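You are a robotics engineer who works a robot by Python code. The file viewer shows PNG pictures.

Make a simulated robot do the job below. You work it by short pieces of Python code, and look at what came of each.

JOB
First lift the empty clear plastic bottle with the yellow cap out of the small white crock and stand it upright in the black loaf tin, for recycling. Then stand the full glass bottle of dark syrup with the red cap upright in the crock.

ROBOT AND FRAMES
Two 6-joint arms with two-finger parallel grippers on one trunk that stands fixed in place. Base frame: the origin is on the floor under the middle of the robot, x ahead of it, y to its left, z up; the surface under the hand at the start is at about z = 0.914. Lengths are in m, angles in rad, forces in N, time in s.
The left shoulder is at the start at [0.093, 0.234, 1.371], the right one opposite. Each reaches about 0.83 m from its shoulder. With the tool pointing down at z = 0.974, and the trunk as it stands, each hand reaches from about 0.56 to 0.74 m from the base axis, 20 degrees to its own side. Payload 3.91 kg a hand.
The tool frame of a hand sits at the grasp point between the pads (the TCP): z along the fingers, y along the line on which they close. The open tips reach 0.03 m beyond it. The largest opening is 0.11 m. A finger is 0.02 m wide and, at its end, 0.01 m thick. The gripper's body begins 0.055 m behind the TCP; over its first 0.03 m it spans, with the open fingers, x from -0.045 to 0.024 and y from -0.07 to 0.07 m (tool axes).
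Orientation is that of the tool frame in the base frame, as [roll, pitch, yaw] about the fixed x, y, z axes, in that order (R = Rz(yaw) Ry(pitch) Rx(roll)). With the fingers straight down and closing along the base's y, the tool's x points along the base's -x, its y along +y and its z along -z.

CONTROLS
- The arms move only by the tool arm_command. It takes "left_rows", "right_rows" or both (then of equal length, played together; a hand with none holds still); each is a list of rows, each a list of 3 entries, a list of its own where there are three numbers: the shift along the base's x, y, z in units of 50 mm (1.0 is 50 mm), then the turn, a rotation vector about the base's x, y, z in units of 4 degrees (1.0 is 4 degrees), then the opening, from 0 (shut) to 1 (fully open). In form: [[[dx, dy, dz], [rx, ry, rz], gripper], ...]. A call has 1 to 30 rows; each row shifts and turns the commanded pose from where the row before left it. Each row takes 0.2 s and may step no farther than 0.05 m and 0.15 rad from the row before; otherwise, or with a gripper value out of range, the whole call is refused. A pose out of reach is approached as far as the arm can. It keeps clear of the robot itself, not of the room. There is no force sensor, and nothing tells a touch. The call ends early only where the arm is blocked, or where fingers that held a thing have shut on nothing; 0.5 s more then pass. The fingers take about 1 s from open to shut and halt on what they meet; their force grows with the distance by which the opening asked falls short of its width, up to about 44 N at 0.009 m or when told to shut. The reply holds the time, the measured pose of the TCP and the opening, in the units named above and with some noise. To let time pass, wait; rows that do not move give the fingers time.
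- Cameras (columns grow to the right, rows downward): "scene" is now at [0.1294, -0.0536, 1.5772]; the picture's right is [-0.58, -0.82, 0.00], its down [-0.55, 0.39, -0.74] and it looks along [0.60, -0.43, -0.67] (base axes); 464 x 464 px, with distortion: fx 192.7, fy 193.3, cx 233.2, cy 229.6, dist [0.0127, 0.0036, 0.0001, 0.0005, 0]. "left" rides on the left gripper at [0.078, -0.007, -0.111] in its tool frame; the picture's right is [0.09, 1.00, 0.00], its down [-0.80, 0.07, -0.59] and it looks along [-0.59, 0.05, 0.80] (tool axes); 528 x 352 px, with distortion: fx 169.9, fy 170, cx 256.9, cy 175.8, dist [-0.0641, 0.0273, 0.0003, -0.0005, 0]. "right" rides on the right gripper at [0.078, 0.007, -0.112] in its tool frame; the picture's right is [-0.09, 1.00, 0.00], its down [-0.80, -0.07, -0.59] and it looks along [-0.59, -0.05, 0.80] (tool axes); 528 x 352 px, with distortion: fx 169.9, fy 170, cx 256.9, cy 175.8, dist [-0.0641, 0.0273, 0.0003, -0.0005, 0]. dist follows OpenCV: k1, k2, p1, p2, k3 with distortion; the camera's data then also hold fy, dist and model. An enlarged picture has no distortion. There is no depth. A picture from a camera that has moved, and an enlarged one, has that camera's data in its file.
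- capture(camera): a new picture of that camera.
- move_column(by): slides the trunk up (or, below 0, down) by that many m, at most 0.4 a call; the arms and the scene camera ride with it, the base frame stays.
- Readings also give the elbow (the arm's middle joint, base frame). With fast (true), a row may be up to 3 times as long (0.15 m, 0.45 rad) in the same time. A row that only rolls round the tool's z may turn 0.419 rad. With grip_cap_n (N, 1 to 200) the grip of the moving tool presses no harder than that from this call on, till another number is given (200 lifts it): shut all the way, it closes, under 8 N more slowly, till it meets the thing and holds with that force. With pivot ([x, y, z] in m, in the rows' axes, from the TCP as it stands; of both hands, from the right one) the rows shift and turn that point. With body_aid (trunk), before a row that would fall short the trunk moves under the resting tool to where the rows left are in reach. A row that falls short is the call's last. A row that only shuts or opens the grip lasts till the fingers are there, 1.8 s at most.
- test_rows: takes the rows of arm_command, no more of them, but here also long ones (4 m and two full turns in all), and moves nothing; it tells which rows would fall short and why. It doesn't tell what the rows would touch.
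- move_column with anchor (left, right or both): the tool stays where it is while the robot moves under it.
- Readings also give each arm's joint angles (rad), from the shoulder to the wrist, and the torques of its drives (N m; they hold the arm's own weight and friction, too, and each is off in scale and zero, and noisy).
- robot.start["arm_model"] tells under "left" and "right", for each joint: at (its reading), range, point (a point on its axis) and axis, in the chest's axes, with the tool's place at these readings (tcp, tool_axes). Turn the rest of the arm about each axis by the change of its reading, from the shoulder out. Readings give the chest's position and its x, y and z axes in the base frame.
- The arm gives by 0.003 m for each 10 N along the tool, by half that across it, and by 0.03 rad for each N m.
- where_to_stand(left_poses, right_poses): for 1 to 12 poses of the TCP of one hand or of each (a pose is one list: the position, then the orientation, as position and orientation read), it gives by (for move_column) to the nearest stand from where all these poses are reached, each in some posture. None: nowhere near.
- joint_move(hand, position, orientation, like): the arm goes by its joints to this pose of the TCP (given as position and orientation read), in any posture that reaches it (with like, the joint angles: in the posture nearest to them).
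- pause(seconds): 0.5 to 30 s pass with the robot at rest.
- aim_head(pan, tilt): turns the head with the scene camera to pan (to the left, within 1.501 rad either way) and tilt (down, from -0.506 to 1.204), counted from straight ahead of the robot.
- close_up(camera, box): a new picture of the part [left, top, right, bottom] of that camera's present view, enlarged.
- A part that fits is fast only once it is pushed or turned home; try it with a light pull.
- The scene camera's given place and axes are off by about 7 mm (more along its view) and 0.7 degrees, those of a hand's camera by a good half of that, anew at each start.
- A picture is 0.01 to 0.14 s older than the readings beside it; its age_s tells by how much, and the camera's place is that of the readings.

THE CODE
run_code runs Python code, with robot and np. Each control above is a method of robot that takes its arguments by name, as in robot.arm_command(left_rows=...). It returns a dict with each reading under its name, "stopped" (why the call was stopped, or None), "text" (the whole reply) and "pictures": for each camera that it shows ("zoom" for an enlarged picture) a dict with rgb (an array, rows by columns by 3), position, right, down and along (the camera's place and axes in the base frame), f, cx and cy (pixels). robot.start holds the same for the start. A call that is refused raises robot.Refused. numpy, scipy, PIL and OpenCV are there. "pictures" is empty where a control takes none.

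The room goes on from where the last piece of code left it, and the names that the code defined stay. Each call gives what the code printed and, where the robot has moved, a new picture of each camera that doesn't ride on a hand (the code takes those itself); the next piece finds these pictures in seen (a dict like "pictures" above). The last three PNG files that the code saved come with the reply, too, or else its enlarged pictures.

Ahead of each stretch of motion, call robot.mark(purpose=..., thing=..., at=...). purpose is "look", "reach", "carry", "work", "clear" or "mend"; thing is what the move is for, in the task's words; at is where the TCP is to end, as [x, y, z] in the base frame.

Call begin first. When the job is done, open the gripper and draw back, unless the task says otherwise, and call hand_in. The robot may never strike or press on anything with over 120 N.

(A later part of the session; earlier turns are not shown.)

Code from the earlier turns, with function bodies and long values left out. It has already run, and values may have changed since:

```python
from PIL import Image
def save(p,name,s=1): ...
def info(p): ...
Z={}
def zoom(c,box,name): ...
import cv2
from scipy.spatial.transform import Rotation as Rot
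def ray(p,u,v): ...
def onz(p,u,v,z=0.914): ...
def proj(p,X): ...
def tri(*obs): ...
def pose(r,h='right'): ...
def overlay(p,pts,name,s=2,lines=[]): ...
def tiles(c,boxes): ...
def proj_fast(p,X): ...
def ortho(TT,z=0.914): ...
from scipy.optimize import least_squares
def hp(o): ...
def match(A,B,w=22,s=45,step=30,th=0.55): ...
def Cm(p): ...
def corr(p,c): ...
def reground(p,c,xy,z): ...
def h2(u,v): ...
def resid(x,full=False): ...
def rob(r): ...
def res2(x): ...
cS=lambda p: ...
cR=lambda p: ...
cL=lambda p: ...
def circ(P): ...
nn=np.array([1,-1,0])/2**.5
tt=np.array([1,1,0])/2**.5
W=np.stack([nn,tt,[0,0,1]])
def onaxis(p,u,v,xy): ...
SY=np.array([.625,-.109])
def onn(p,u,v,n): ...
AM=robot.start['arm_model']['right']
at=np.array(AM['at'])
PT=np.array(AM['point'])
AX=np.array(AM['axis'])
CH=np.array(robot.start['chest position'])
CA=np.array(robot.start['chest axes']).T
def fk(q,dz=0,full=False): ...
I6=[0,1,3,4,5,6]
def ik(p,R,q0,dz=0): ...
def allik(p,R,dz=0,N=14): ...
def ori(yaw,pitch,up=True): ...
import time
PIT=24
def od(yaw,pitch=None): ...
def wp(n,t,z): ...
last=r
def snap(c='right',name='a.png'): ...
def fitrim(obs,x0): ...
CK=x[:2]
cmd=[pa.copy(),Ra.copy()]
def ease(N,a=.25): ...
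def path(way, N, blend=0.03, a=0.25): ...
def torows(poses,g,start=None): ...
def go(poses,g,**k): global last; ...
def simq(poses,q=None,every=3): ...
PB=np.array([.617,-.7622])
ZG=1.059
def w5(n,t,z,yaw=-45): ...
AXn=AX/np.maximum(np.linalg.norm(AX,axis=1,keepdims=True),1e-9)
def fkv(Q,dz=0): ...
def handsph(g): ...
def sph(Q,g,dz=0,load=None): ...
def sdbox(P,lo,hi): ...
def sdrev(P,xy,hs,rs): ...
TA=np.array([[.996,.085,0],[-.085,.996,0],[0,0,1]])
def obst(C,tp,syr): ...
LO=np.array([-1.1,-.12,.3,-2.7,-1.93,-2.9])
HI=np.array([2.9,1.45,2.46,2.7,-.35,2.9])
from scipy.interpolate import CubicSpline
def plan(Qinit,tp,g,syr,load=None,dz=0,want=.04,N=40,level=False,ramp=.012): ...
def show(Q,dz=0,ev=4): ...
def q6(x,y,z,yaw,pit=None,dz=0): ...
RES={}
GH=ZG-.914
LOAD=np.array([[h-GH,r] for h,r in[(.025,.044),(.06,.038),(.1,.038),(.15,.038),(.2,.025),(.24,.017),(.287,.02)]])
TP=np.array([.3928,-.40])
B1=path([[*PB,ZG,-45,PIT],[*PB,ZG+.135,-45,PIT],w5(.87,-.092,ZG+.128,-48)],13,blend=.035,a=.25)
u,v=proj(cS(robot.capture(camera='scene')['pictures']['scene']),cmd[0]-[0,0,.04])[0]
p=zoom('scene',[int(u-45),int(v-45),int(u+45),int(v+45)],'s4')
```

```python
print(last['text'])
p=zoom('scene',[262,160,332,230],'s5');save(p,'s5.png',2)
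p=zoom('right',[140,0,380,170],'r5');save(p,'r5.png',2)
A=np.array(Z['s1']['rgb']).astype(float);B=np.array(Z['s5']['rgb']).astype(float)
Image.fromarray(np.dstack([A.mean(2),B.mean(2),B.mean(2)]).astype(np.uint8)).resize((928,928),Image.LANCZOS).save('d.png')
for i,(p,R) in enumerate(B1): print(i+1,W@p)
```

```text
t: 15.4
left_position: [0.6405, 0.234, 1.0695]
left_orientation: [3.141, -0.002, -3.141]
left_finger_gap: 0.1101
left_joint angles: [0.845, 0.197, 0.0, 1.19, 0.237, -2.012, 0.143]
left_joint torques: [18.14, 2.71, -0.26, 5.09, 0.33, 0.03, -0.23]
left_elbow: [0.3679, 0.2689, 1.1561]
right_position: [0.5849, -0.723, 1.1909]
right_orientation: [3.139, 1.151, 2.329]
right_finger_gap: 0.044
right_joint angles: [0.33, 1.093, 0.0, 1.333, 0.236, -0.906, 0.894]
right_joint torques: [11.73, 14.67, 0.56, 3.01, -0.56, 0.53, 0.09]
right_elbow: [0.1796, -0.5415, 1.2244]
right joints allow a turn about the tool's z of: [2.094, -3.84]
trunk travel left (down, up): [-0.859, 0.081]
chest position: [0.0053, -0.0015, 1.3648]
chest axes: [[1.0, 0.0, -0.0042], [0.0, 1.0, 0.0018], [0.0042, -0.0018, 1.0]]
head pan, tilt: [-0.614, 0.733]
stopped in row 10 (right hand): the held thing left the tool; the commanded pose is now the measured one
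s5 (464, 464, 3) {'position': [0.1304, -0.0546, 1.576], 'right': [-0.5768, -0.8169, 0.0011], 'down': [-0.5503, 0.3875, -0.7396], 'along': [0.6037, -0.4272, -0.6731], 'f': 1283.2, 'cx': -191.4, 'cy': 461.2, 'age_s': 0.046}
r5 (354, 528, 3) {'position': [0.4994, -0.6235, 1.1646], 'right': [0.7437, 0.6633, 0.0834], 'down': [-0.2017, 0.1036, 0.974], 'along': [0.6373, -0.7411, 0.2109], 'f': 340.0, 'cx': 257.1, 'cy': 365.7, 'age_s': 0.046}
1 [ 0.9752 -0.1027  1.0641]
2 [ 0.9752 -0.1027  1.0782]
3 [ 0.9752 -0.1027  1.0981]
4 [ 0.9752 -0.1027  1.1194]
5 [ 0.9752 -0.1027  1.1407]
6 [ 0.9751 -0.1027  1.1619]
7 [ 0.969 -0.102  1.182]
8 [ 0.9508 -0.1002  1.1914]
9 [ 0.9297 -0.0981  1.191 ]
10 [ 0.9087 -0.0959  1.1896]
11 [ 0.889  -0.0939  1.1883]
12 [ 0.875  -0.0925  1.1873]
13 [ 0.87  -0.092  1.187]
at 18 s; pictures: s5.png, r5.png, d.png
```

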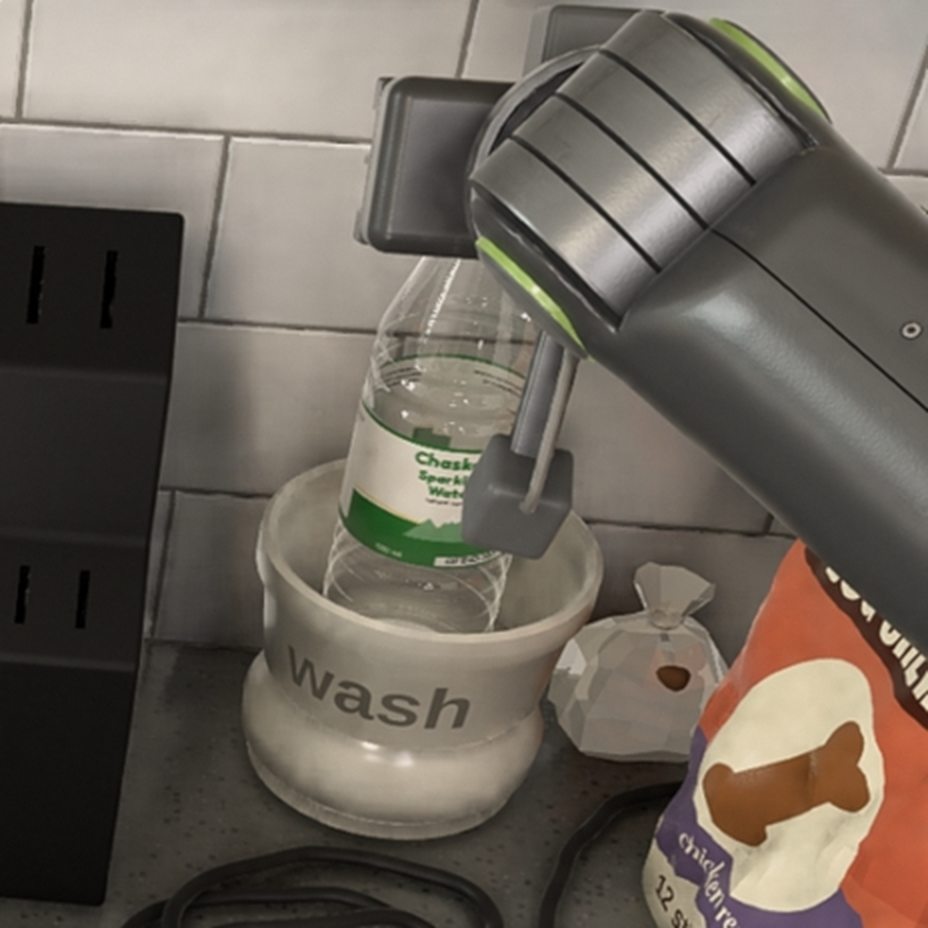

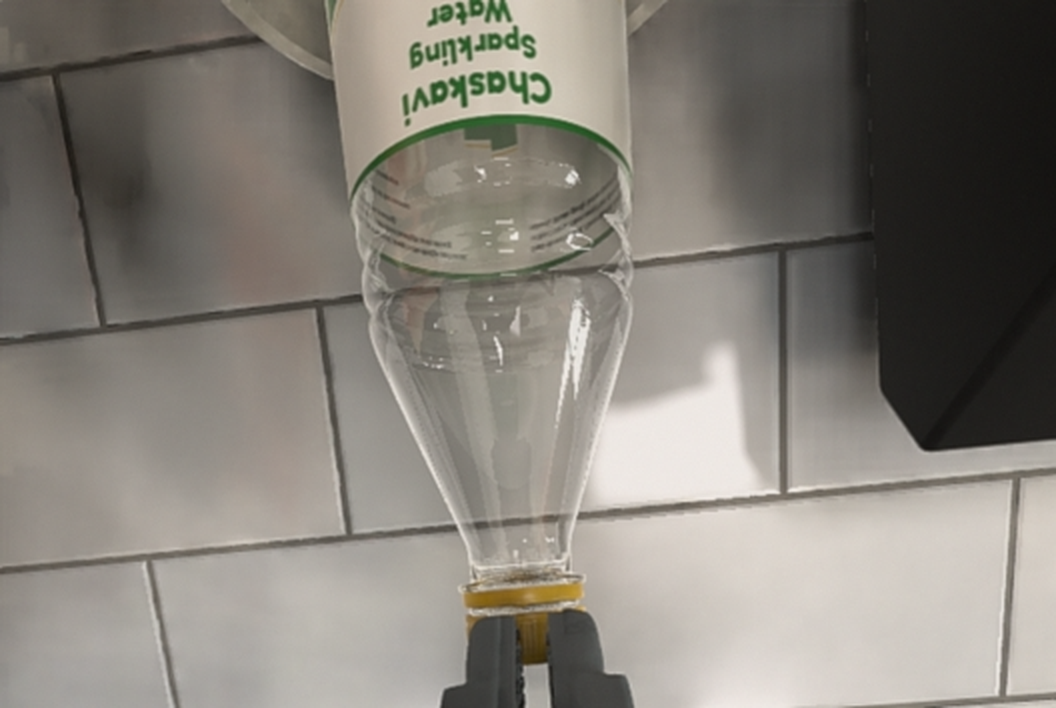

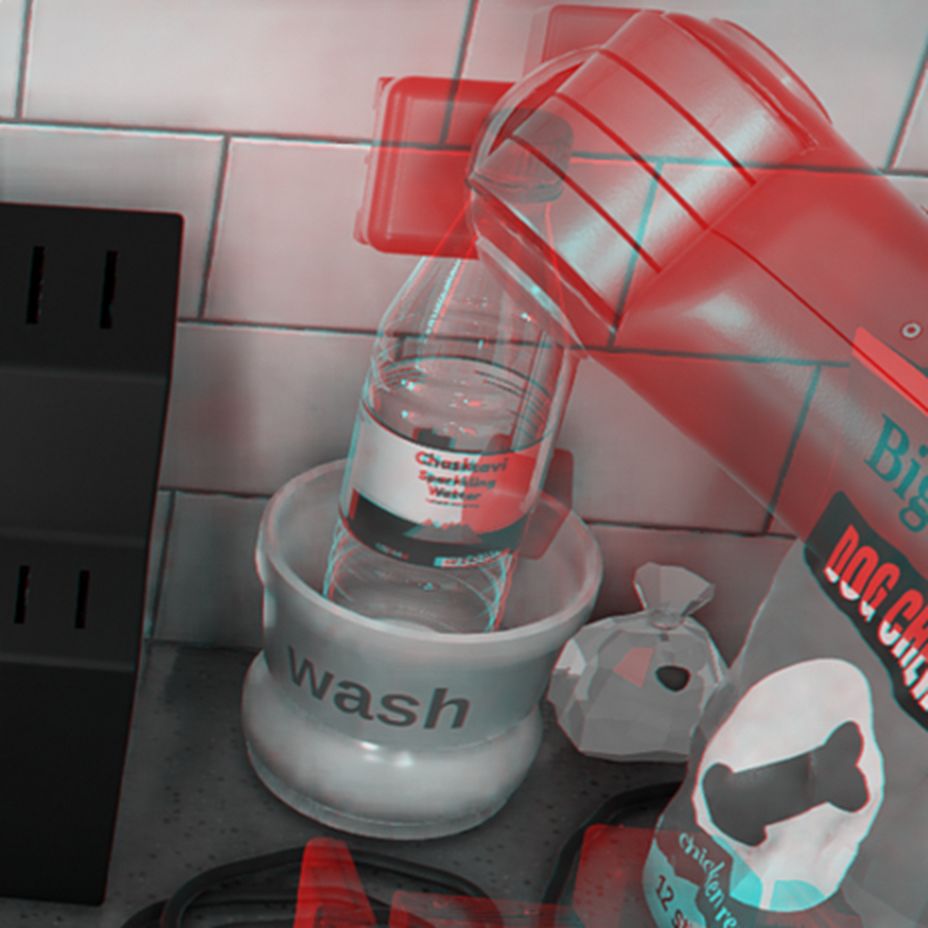

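```python
r5=cR(Z['r5'])
for nme,uv in dict(l=(350,205),r=(633,180),cl=(460,592),cr=(585,582)).items(): print(nme,onaxis(r5,*h2(*uv),PB))
print('label top ring',circ([onz(r5,*h2(*uv),.914+.1632) for uv in[(352,203),(390,155),(440,130),(500,122),(560,128),(610,155),(630,185),(590,245),(520,273),(450,278),(390,263)]]))
cmd[0],cmd[1]=pose(last)
PB2=PB+.0015*tt[:2]
robot.mark(purpose='mend',thing='empty clear plastic bottle with the yellow cap',at=[float(PB2[0]),float(PB2[1]),ZG])
r=go([tuple(cmd)],0.92,grip_cap_n=200)
if r['right_finger_gap']>.095:
    r=go(path([[*cmd[0],-46.5,PIT],[*(PB2-.012*nn[:2]),ZG+.025,-45,PIT],[*PB2,ZG,-45,PIT]],8),0.92)
R5=snap()
```

```text
l (np.float64(0.1615), -0.0299)
r (np.float64(0.1628), 0.0346)
cl (np.float64(0.2487), -0.0139)
cr (np.float64(0.2489), 0.0184)
label top ring [ 0.6192 -0.7622  0.0324]
stopped None t 19.4 p [ 0.5851 -0.7232  1.1909] err [ 0.0002 -0.0002  0.    ] [0.0036 0.0006 0.0016] gap 0.1012 q [0.328, 1.094, 0.0, 1.332, 0.243, -0.904, 0.892] tq [11.69, 15.16, 0.79, 3.21, -0.53, 0.61, 0.06] chest [0.0056, -0.0016, 1.3647]
stopped None t 22.2 p [ 0.62   -0.762   1.0595] err [ 0.0019 -0.0009  0.0005] [0.0006 0.0021 0.0034] gap 0.1012 q [0.506, 0.864, 0.0, 0.726, 0.079, -0.421, 0.764] tq [14.11, 14.01, 0.26, 4.13, -0.26, 0.72, 0.04] chest [0.0058, -0.0015, 1.3648]
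at 22 s; pictures: scene, a.png
```

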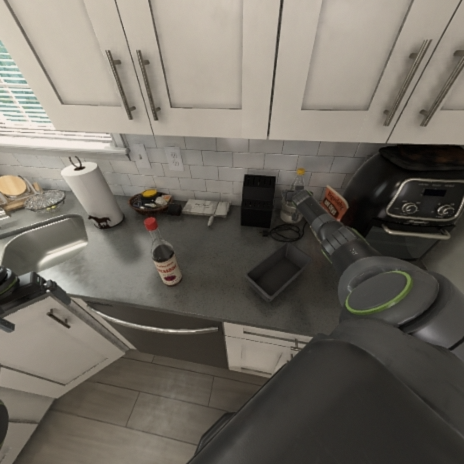

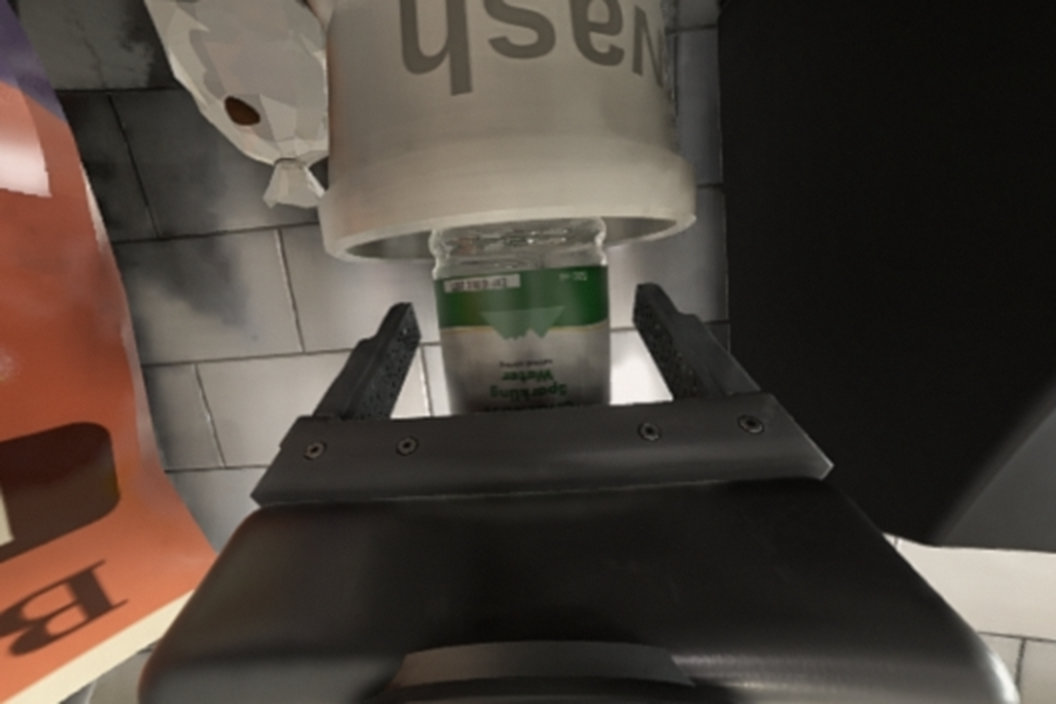

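```python
GP=.058/.11
r=go([tuple(cmd)],GP)
R6=snap(name='a.png')
robot.mark(purpose='carry',thing='empty clear plastic bottle with the yellow cap',at=[float(TP[0]),float(TP[1]),1.054])
r=go(path([[*PB2,ZG,-45,PIT],[*PB2,ZG+.03,-45,PIT]],4),GP)
R7=snap(name='b.png')
p=zoom('scene',[262,150,342,230],'s6');save(p,'s6.png',2)
```

```text
stopped None t 23.4 p [ 0.6202 -0.762   1.0598] err [ 0.0021 -0.0009  0.0008] [-0.0002  0.0001 -0.0007] gap 0.0628 q [0.506, 0.862, 0.0, 0.728, 0.065, -0.424, 0.778] tq [13.43, 14.22, 0.71, 4.37, -0.37, 0.64, 0.16] chest [0.0059, -0.0014, 1.3647]
stopped None t 24.7 p [ 0.6181 -0.7615  1.0894] err [ 0.     -0.0004  0.0004] [-0.0022 -0.0007  0.0024] gap 0.0628 q [0.487, 0.904, 0.0, 0.833, 0.126, -0.515, 0.752] tq [14.42, 14.63, 0.6, 4.5, -0.27, 0.86, 0.03] chest [0.0058, -0.0017, 1.3647]
s6 (464, 464, 3) {'position': [0.1306, -0.0547, 1.576], 'right': [-0.5768, -0.8169, 0.0011], 'down': [-0.5504, 0.3876, -0.7395], 'along': [0.6036, -0.4272, -0.6732], 'f': 1123.5, 'cx': -167.3, 'cy': 461.6, 'age_s': 0.042}
at 25 s; pictures: scene, a.png, b.png, s6.png
```

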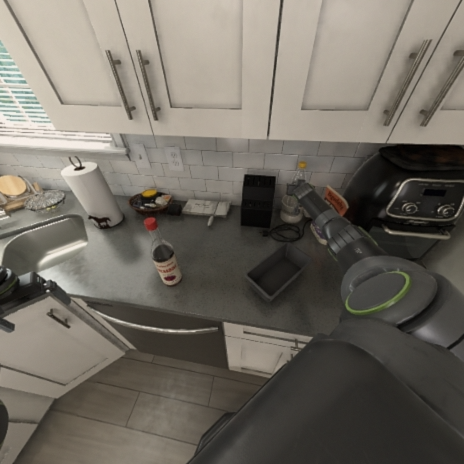

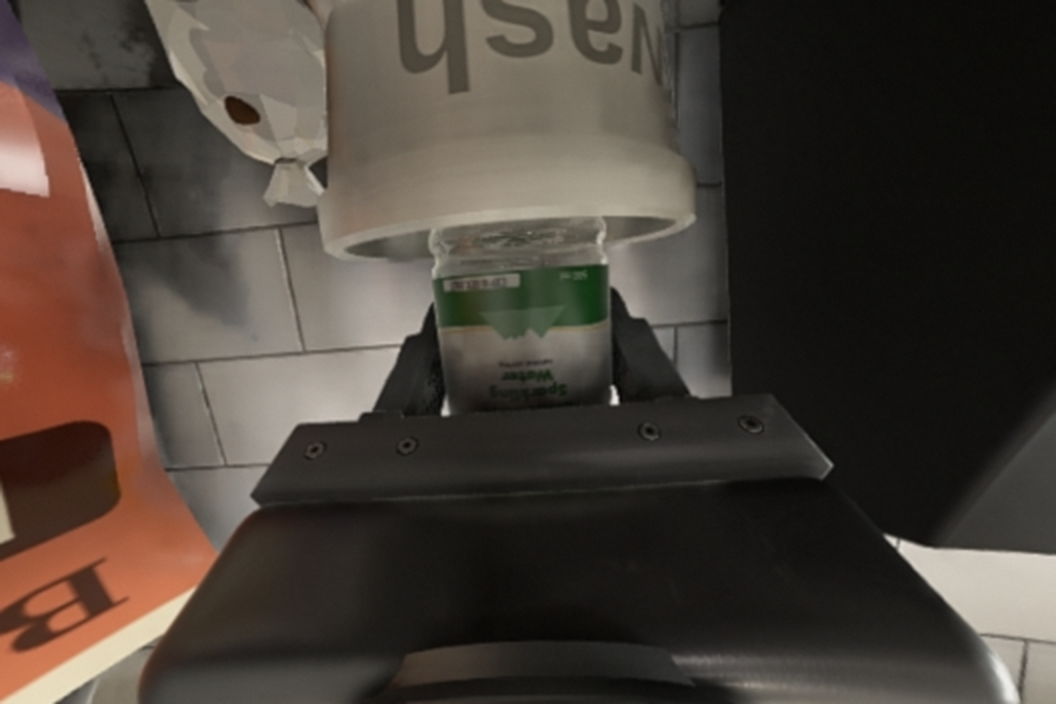

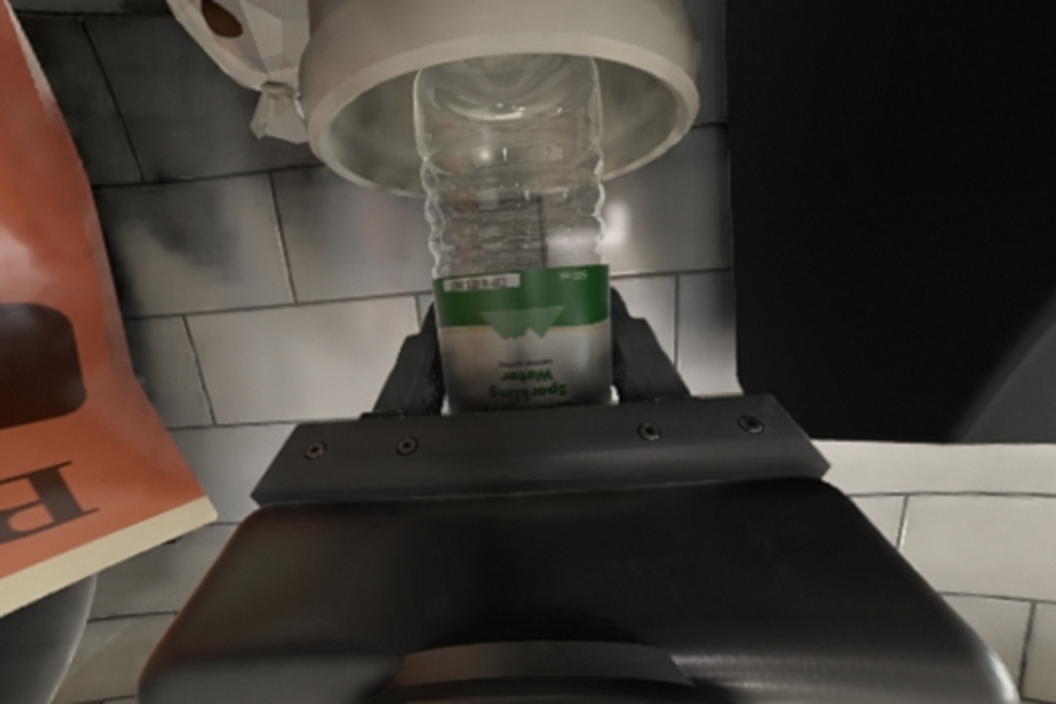

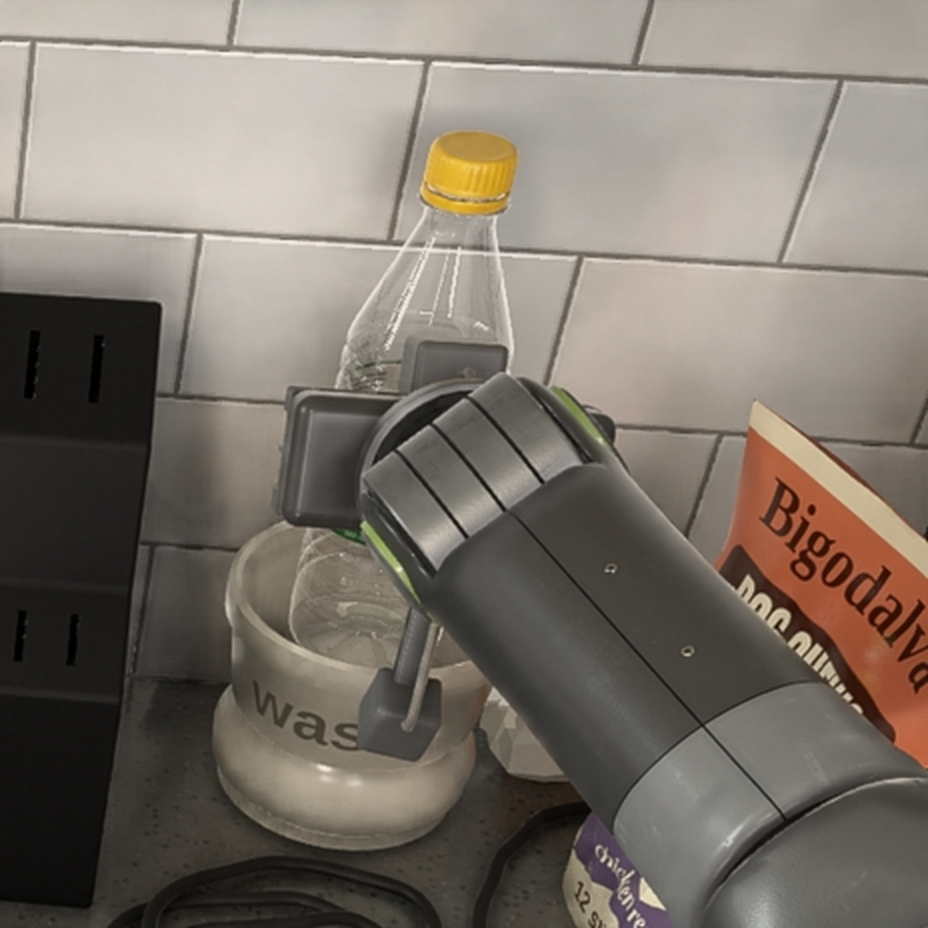

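```python
B1=path([[*PB2,ZG+.03,-45,PIT],[*PB2,ZG+.11,-45,PIT],w5(.84,-.085,ZG+.10,-48)],11,blend=.025,a=.25)
r=go(B1,GP); r8=r
R8=snap()
p=zoom('right',[170,0,350,120],'r8');save(p,'r8.png',2)
p=zoom('scene',[255,140,345,230],'s8');save(p,'s8.png',2)
```

```text
stopped None t 27.7 p [ 0.5342 -0.6548  1.1584] err [ 0.0003 -0.0007 -0.0006] [-0.0011 -0.0019 -0.0014] gap 0.0628 q [0.101, 1.082, 0.0, 1.693, 0.087, -1.105, 1.154] tq [9.78, 14.44, 0.47, 3.19, -0.79, 0.34, 0.06] chest [0.0053, -0.0015, 1.3647]
r8 (354, 528, 3) {'position': [0.4509, -0.5491, 1.1329], 'right': [0.7645, 0.6394, 0.082], 'down': [-0.2005, 0.1149, 0.9729], 'along': [0.6127, -0.7602, 0.2161], 'f': 475.0, 'cx': 254.4, 'cy': 511.0, 'age_s': 0.024}
s8 (464, 464, 3) {'position': [0.13, -0.0545, 1.5761], 'right': [-0.5768, -0.8169, 0.001], 'down': [-0.5501, 0.3875, -0.7397], 'along': [0.6039, -0.4273, -0.6729], 'f': 999.1, 'cx': -112.8, 'cy': 461.8, 'age_s': 0.024}
at 28 s; pictures: scene, a.png, r8.png, s8.png
```

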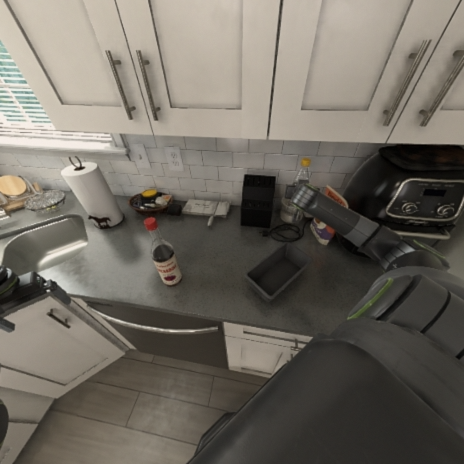

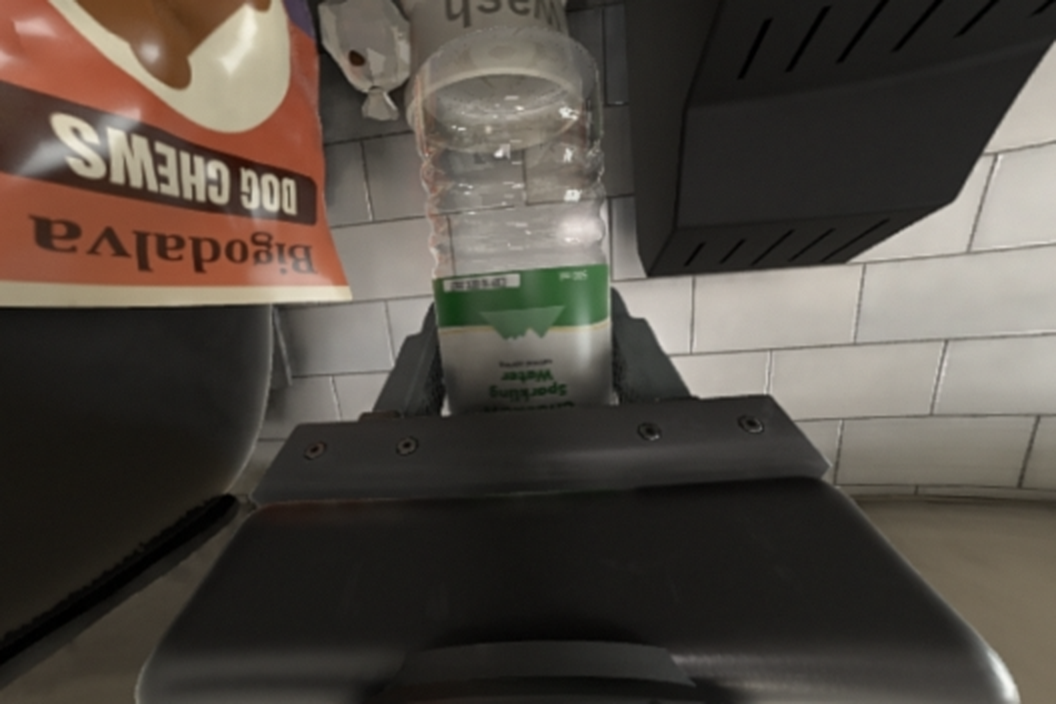

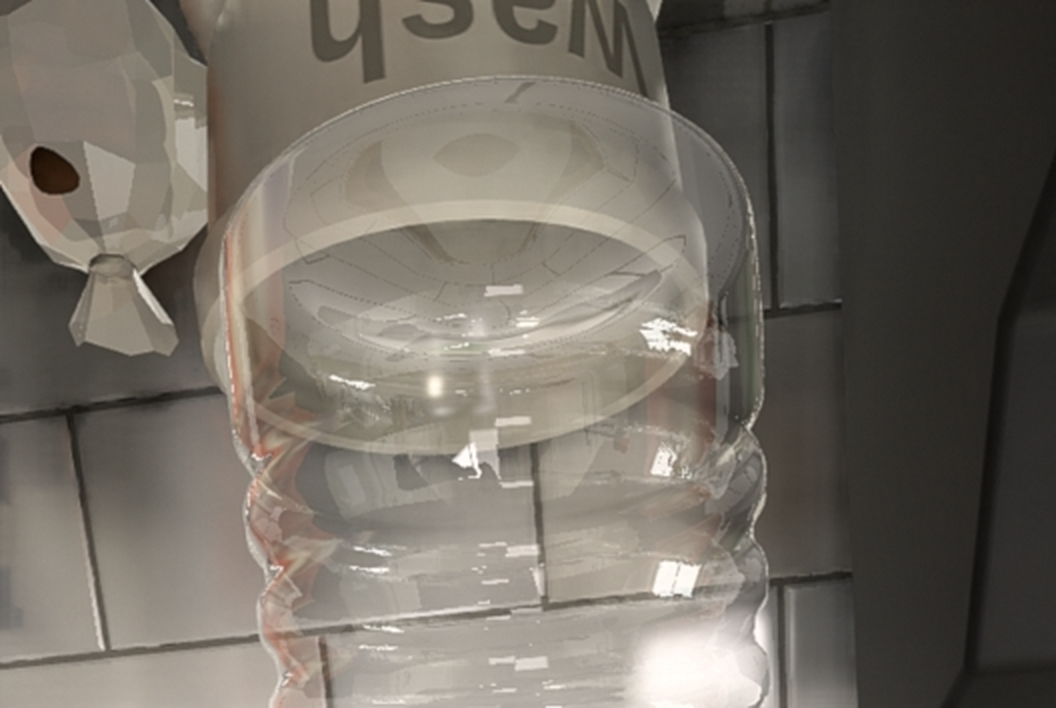

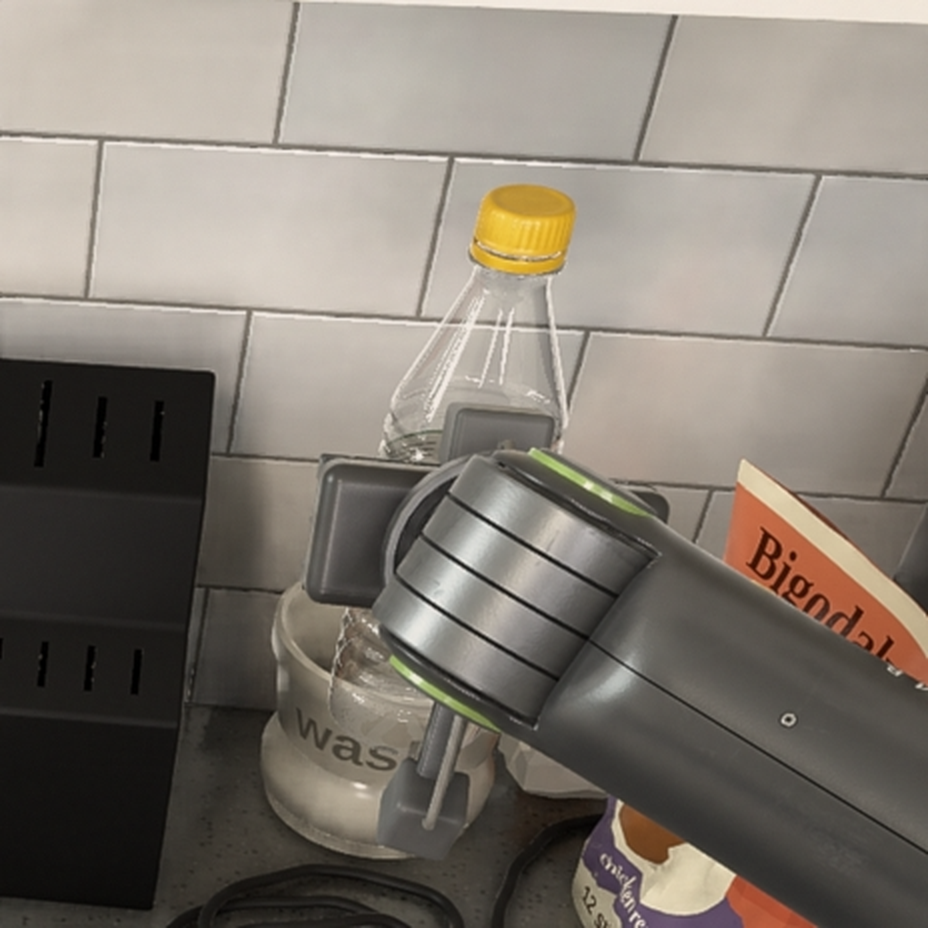

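```python
r8c=cR(Z['r8']);p8,R8m=pose(r8)
im=np.array(Z['r8']['rgb']).astype(np.uint8);g=cv2.cvtColor(im,cv2.COLOR_RGB2GRAY)
g=cv2.createCLAHE(4,(6,6)).apply(g);Image.fromarray(g[20:240,90:400]).resize((1240,880),Image.LANCZOS).save('a.png')
for d in(.082,.086,.09,.094,.098):
    z=p8[2]-d
    a=circ([onz(r8c,*h2(*uv),z) for uv in[(228,225),(262,172),(330,120),(420,87),(510,77),(600,88),(680,118),(735,165)]])
    b=circ([onz(r8c,*h2(*uv),z) for uv in[(287,230),(686,225),(490,102),(380,128),(600,120)]])
    print(d,a-np.r_[p8[:2],0],b-np.r_[p8[:2],0])
an=np.linspace(0,2*np.pi,100)
ring=lambda c,r:np.c_[c[0]+r*np.cos(an),c[1]+r*np.sin(an),np.full(100,c[2])]
overlay(r8c,[],'b.png',2,[ring(p8-[0,0,.087],.0322),ring(p8-[0,0,.093],.024)])
print('cap top',onaxis(cS(Z['s8']),*h2(528,202),p8[:2]),p8[2]-.914)
save(Z['r_tin'],'c.png',2)
```

```text
0.082 [-0.0121  0.0174  0.0258] [-0.0143  0.0205  0.0194]
0.086 [-0.0067  0.0112  0.0277] [-0.0091  0.0145  0.0209]
0.09 [-0.0013  0.005   0.0296] [-0.0039  0.0085  0.0223]
0.094 [ 0.004  -0.0012  0.0315] [0.0013 0.0025 0.0237]
0.098 [ 0.0094 -0.0074  0.0334] [ 0.0065 -0.0035  0.0252]
cap top (np.float64(0.3659), 0.002) 0.24440000000000006
at 28 s; pictures: a.png, b.png, c.png
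```

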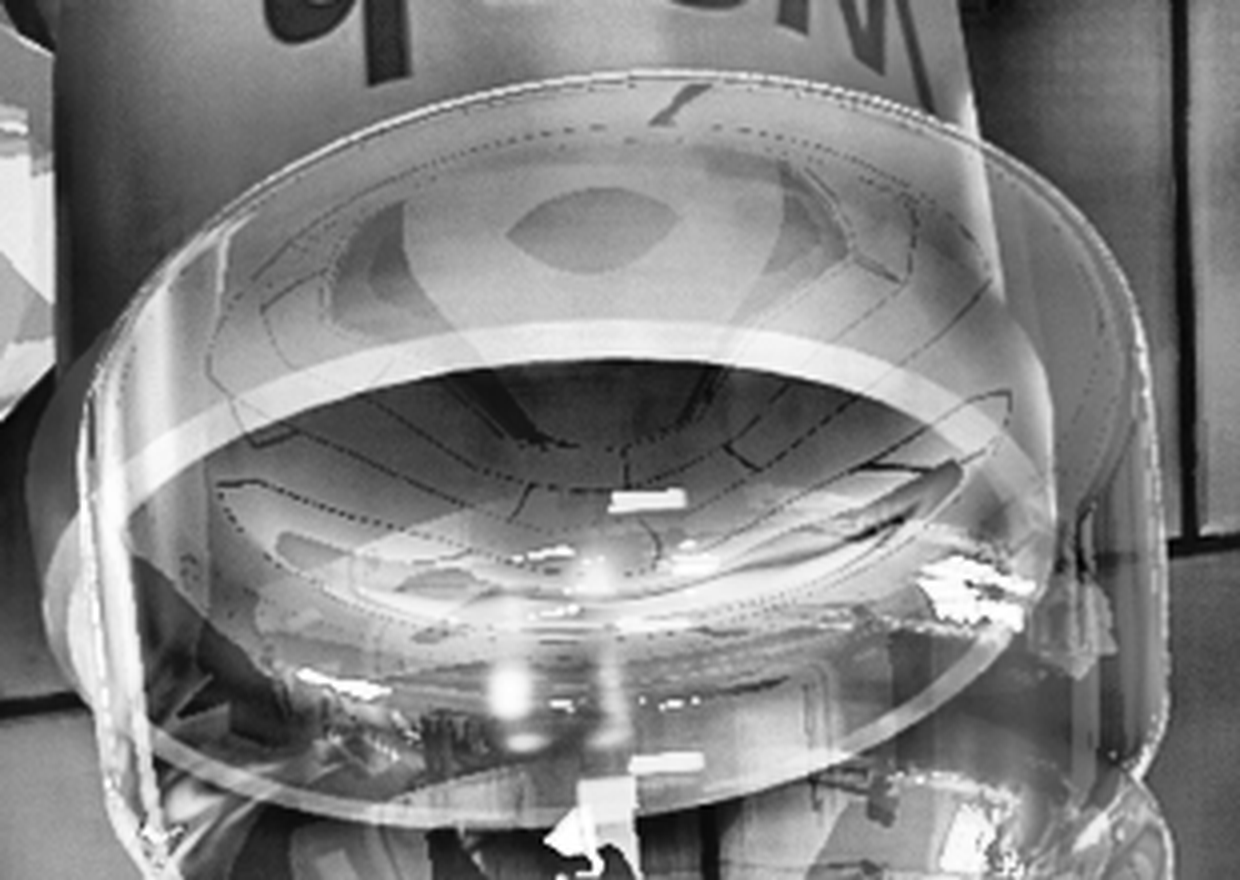

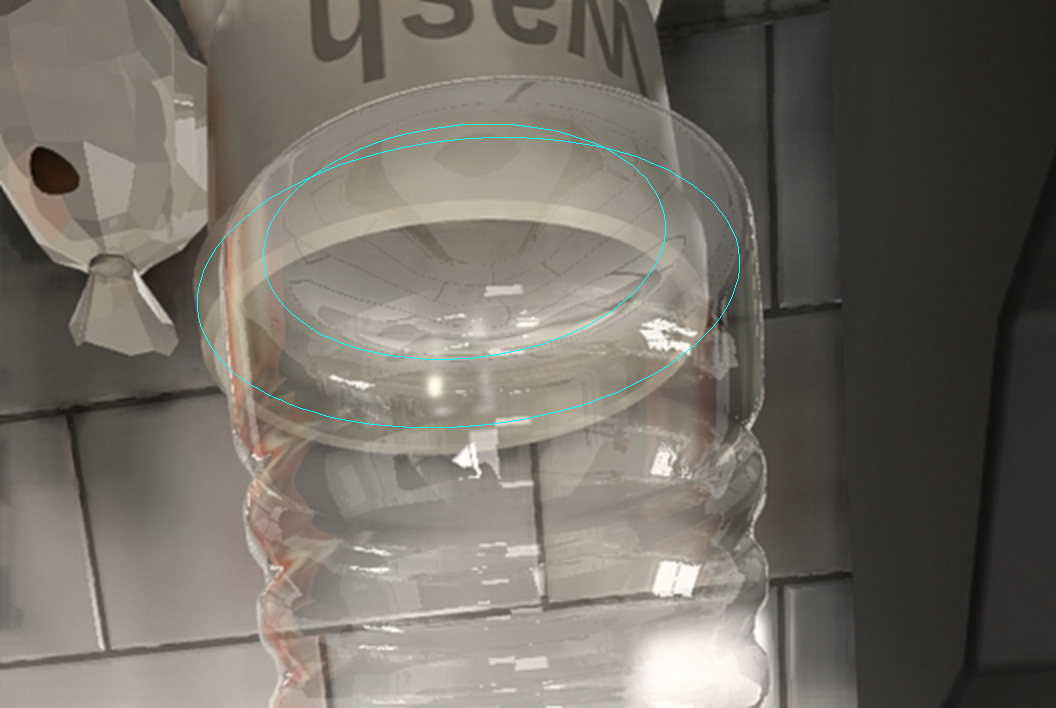

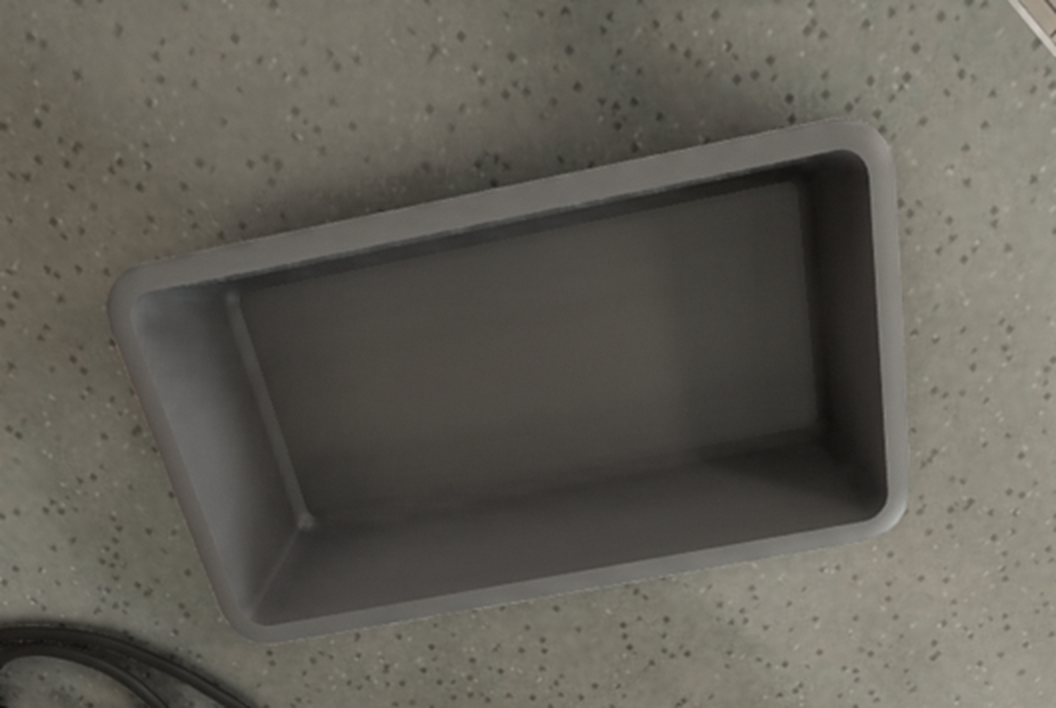

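```python
TP=np.array([.390,-.391]); YT=-62
B2=path([[*cmd[0],-48,PIT],[*TP,1.115,YT,PIT],[*TP,1.016,YT,PIT]],18,blend=.045,a=.3)
simq(B2)
t=robot.test_rows(right_rows=torows(B2,GP))['text'];print(t)
if t.startswith('every'):
    robot.mark(purpose='carry',thing='empty clear plastic bottle with the yellow cap',at=[float(TP[0]),float(TP[1]),1.012])
    r=go(B2,GP); r9=r
    R9=snap()
    p=zoom('scene',[235,205,345,315],'s9');save(p,'s9.png',2)
```

```text
0 [ 0.836 -0.084  1.158] [ 0.11  1.07  0.    1.68  0.08 -1.11  1.14] 0.0 elbow [ 0.13 -0.54  1.2 ]
3 [ 0.786 -0.069  1.151] [ 0.06  1.    0.    1.86 -0.02 -1.29  1.19] 0.0 elbow [ 0.12 -0.53  1.18]
6 [ 0.708 -0.046  1.139] [ 0.03  0.8   0.    2.09 -0.22 -1.53  1.14] 0.0 elbow [ 0.11 -0.49  1.12]
9 [ 0.63  -0.024  1.127] [ 0.01  0.46  0.    2.26 -0.54 -1.66  0.94] 0.0 elbow [ 0.1  -0.39  1.05]
12 [ 0.559 -0.003  1.099] [-0.08  0.03  0.    2.31 -0.9  -1.48  0.77] 0.0 elbow [ 0.07 -0.24  1.01]
15 [ 0.552 -0.001  1.032] [-0.19 -0.04  0.    2.15 -0.98 -1.28  0.96] 0.0 elbow [ 0.03 -0.22  1.02]
17 [ 0.552 -0.001  1.016] [-0.2  -0.04  0.    2.1  -1.   -1.24  1.01] 0.0 elbow [ 0.03 -0.22  1.02]
every row is in reach
stopped None t 32.5 p [ 0.3911 -0.392   1.0159] err [ 0.0011 -0.001  -0.0001] [ 0.0014  0.0015 -0.0019] gap 0.0628 q [-0.208, -0.047, 0.0, 2.11, -1.0, -1.239, 1.007] tq [4.21, 0.53, 0.76, 5.93, -0.83, 0.6, 0.11] chest [0.0046, 0.0005, 1.3638]
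s9 (464, 464, 3) {'position': [0.129, -0.0518, 1.5763], 'right': [-0.5768, -0.8169, 0.0021], 'down': [-0.5497, 0.3863, -0.7407], 'along': [0.6043, -0.4284, -0.6718], 'f': 816.8, 'cx': -7.3, 'cy': 103.9, 'age_s': 0.047}
at 32 s; pictures: scene, a.png, s9.png
```

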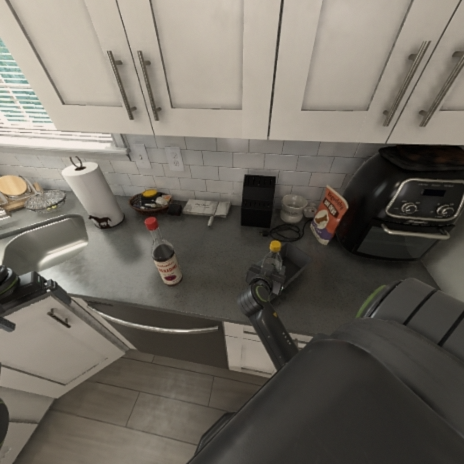

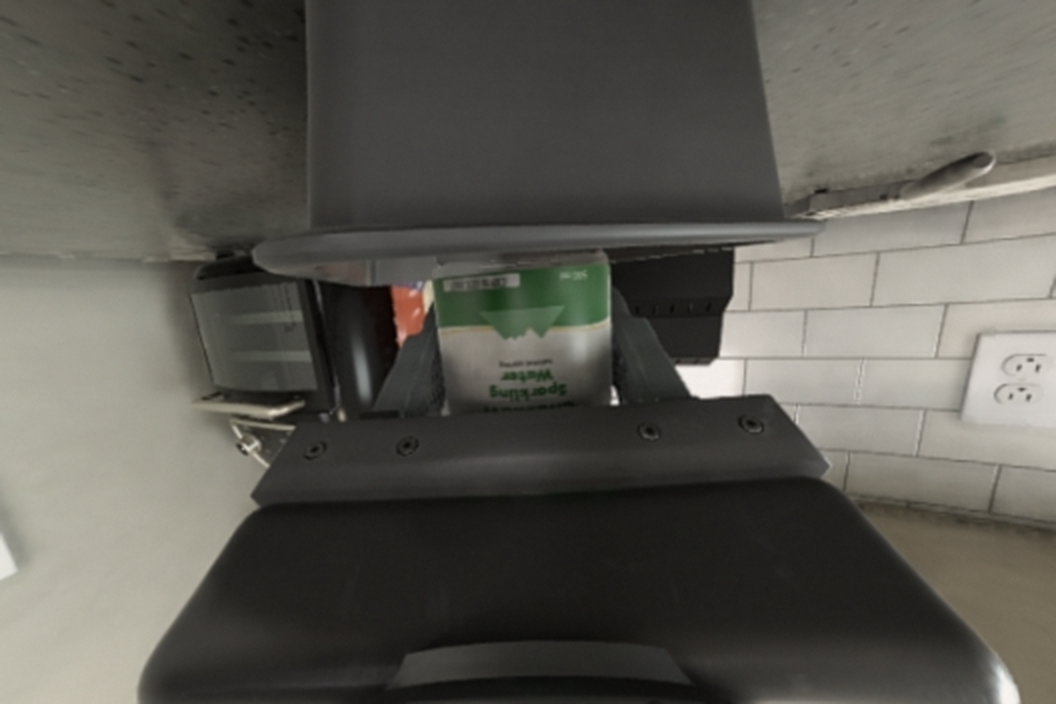

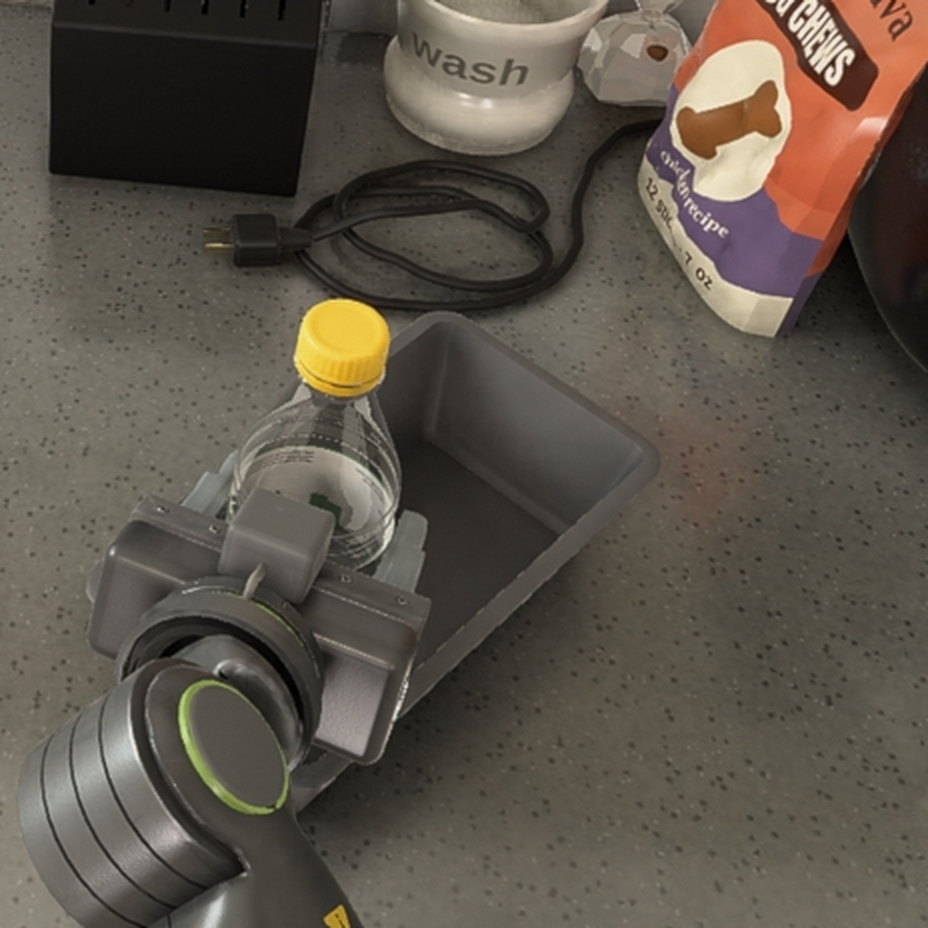

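```python
r=go([(np.r_[TP,1.0138],od(YT)),(np.r_[TP,1.012],od(YT))],GP); r10=r
R10=snap()
def shift(A,B,box):
    l,t,r_,b=box;a=cv2.cvtColor(np.array(A['rgb']).astype(np.uint8),cv2.COLOR_RGB2GRAY)[t:b,l:r_].astype(np.float32);c=cv2.cvtColor(np.array(B['rgb']).astype(np.uint8),cv2.COLOR_RGB2GRAY)[t:b,l:r_].astype(np.float32)
    return cv2.findTransformECC(a,c,np.eye(2,3,dtype=np.float32),cv2.MOTION_TRANSLATION)[1][:,2]
print(shift(R9,R10,(225,137,300,200)),shift(R8,R10,(225,137,300,200)))
def jz(r):
    p,R,J,A=fkv(np.array(r['right_joint angles'])[I6][None]);return np.cross(A[0],p[0]-J[0])[:,2]
print(jz(r),(np.array(r10['right_joint torques'])-r9['right_joint torques'])[I6])
```

```text
stopped None t 33.1 p [ 0.3915 -0.3923  1.0121] err [ 0.0015 -0.0013  0.0001] [ 0.0008  0.0026 -0.0037] gap 0.0628 q [-0.211, -0.049, 0.0, 2.096, -1.005, -1.23, 1.021] tq [4.78, -0.54, 0.6, 5.87, -0.8, 0.59, 0.09] chest [0.0045, 0.0005, 1.3638]
[0.0539 0.1048] [-0.6565  0.3499]
[ 0.2983  0.1362  0.3717 -0.1392  0.0909  0.    ] [ 0.57 -1.07 -0.06  0.03 -0.01 -0.02]
at 33 s; pictures: scene, a.png
```

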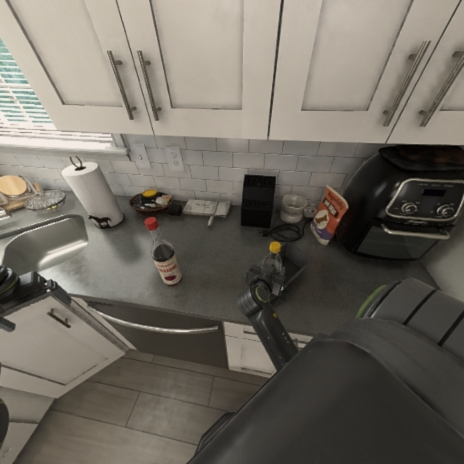

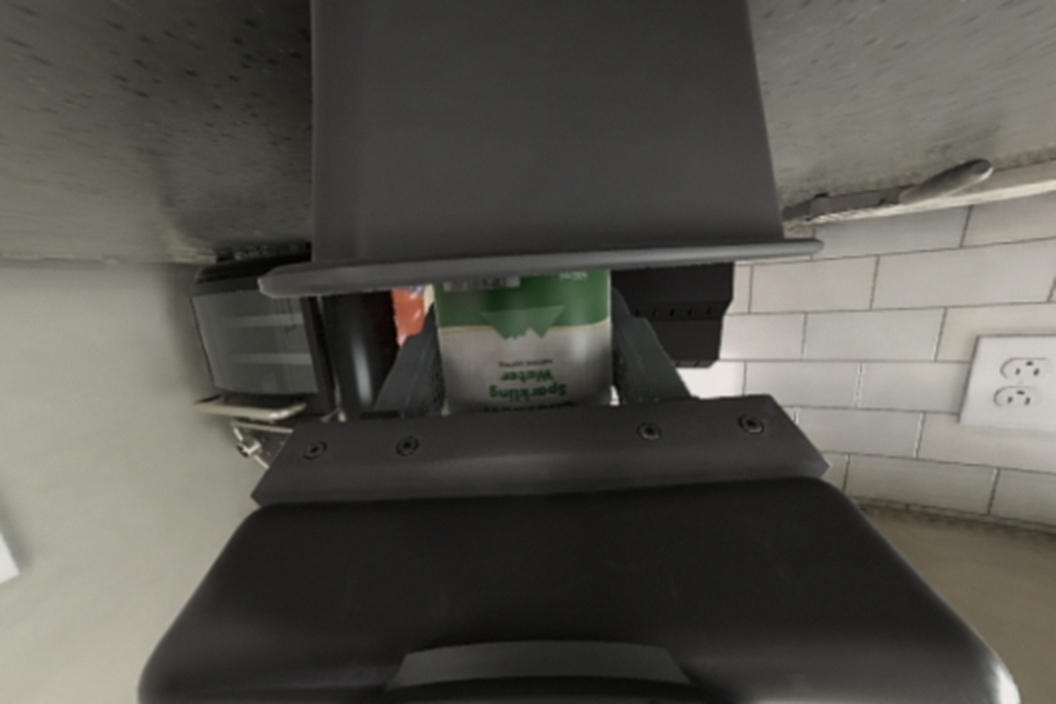

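```python
r=go([(np.r_[TP,1.0095],od(YT))],GP); r11=r
R11=snap()
print(shift(R9,R11,(225,152,300,200)),(np.array(r11['right_joint torques'])-r10['right_joint torques'])[I6])
```

```text
stopped None t 33.6 p [ 0.3916 -0.3906  1.0108] err [0.0016 0.0004 0.0013] [ 0.0007  0.0006 -0.    ] gap 0.0628 q [-0.213, -0.047, 0.0, 2.093, -1.007, -1.225, 1.026] tq [3.06, -0.11, 0.56, 4.93, -0.48, 0.29, 0.1] chest [0.0043, 0.0007, 1.3638]
[0.0928 0.182 ] [-1.72  0.43 -0.94  0.32 -0.3   0.01]
at 34 s; pictures: scene, a.png
```

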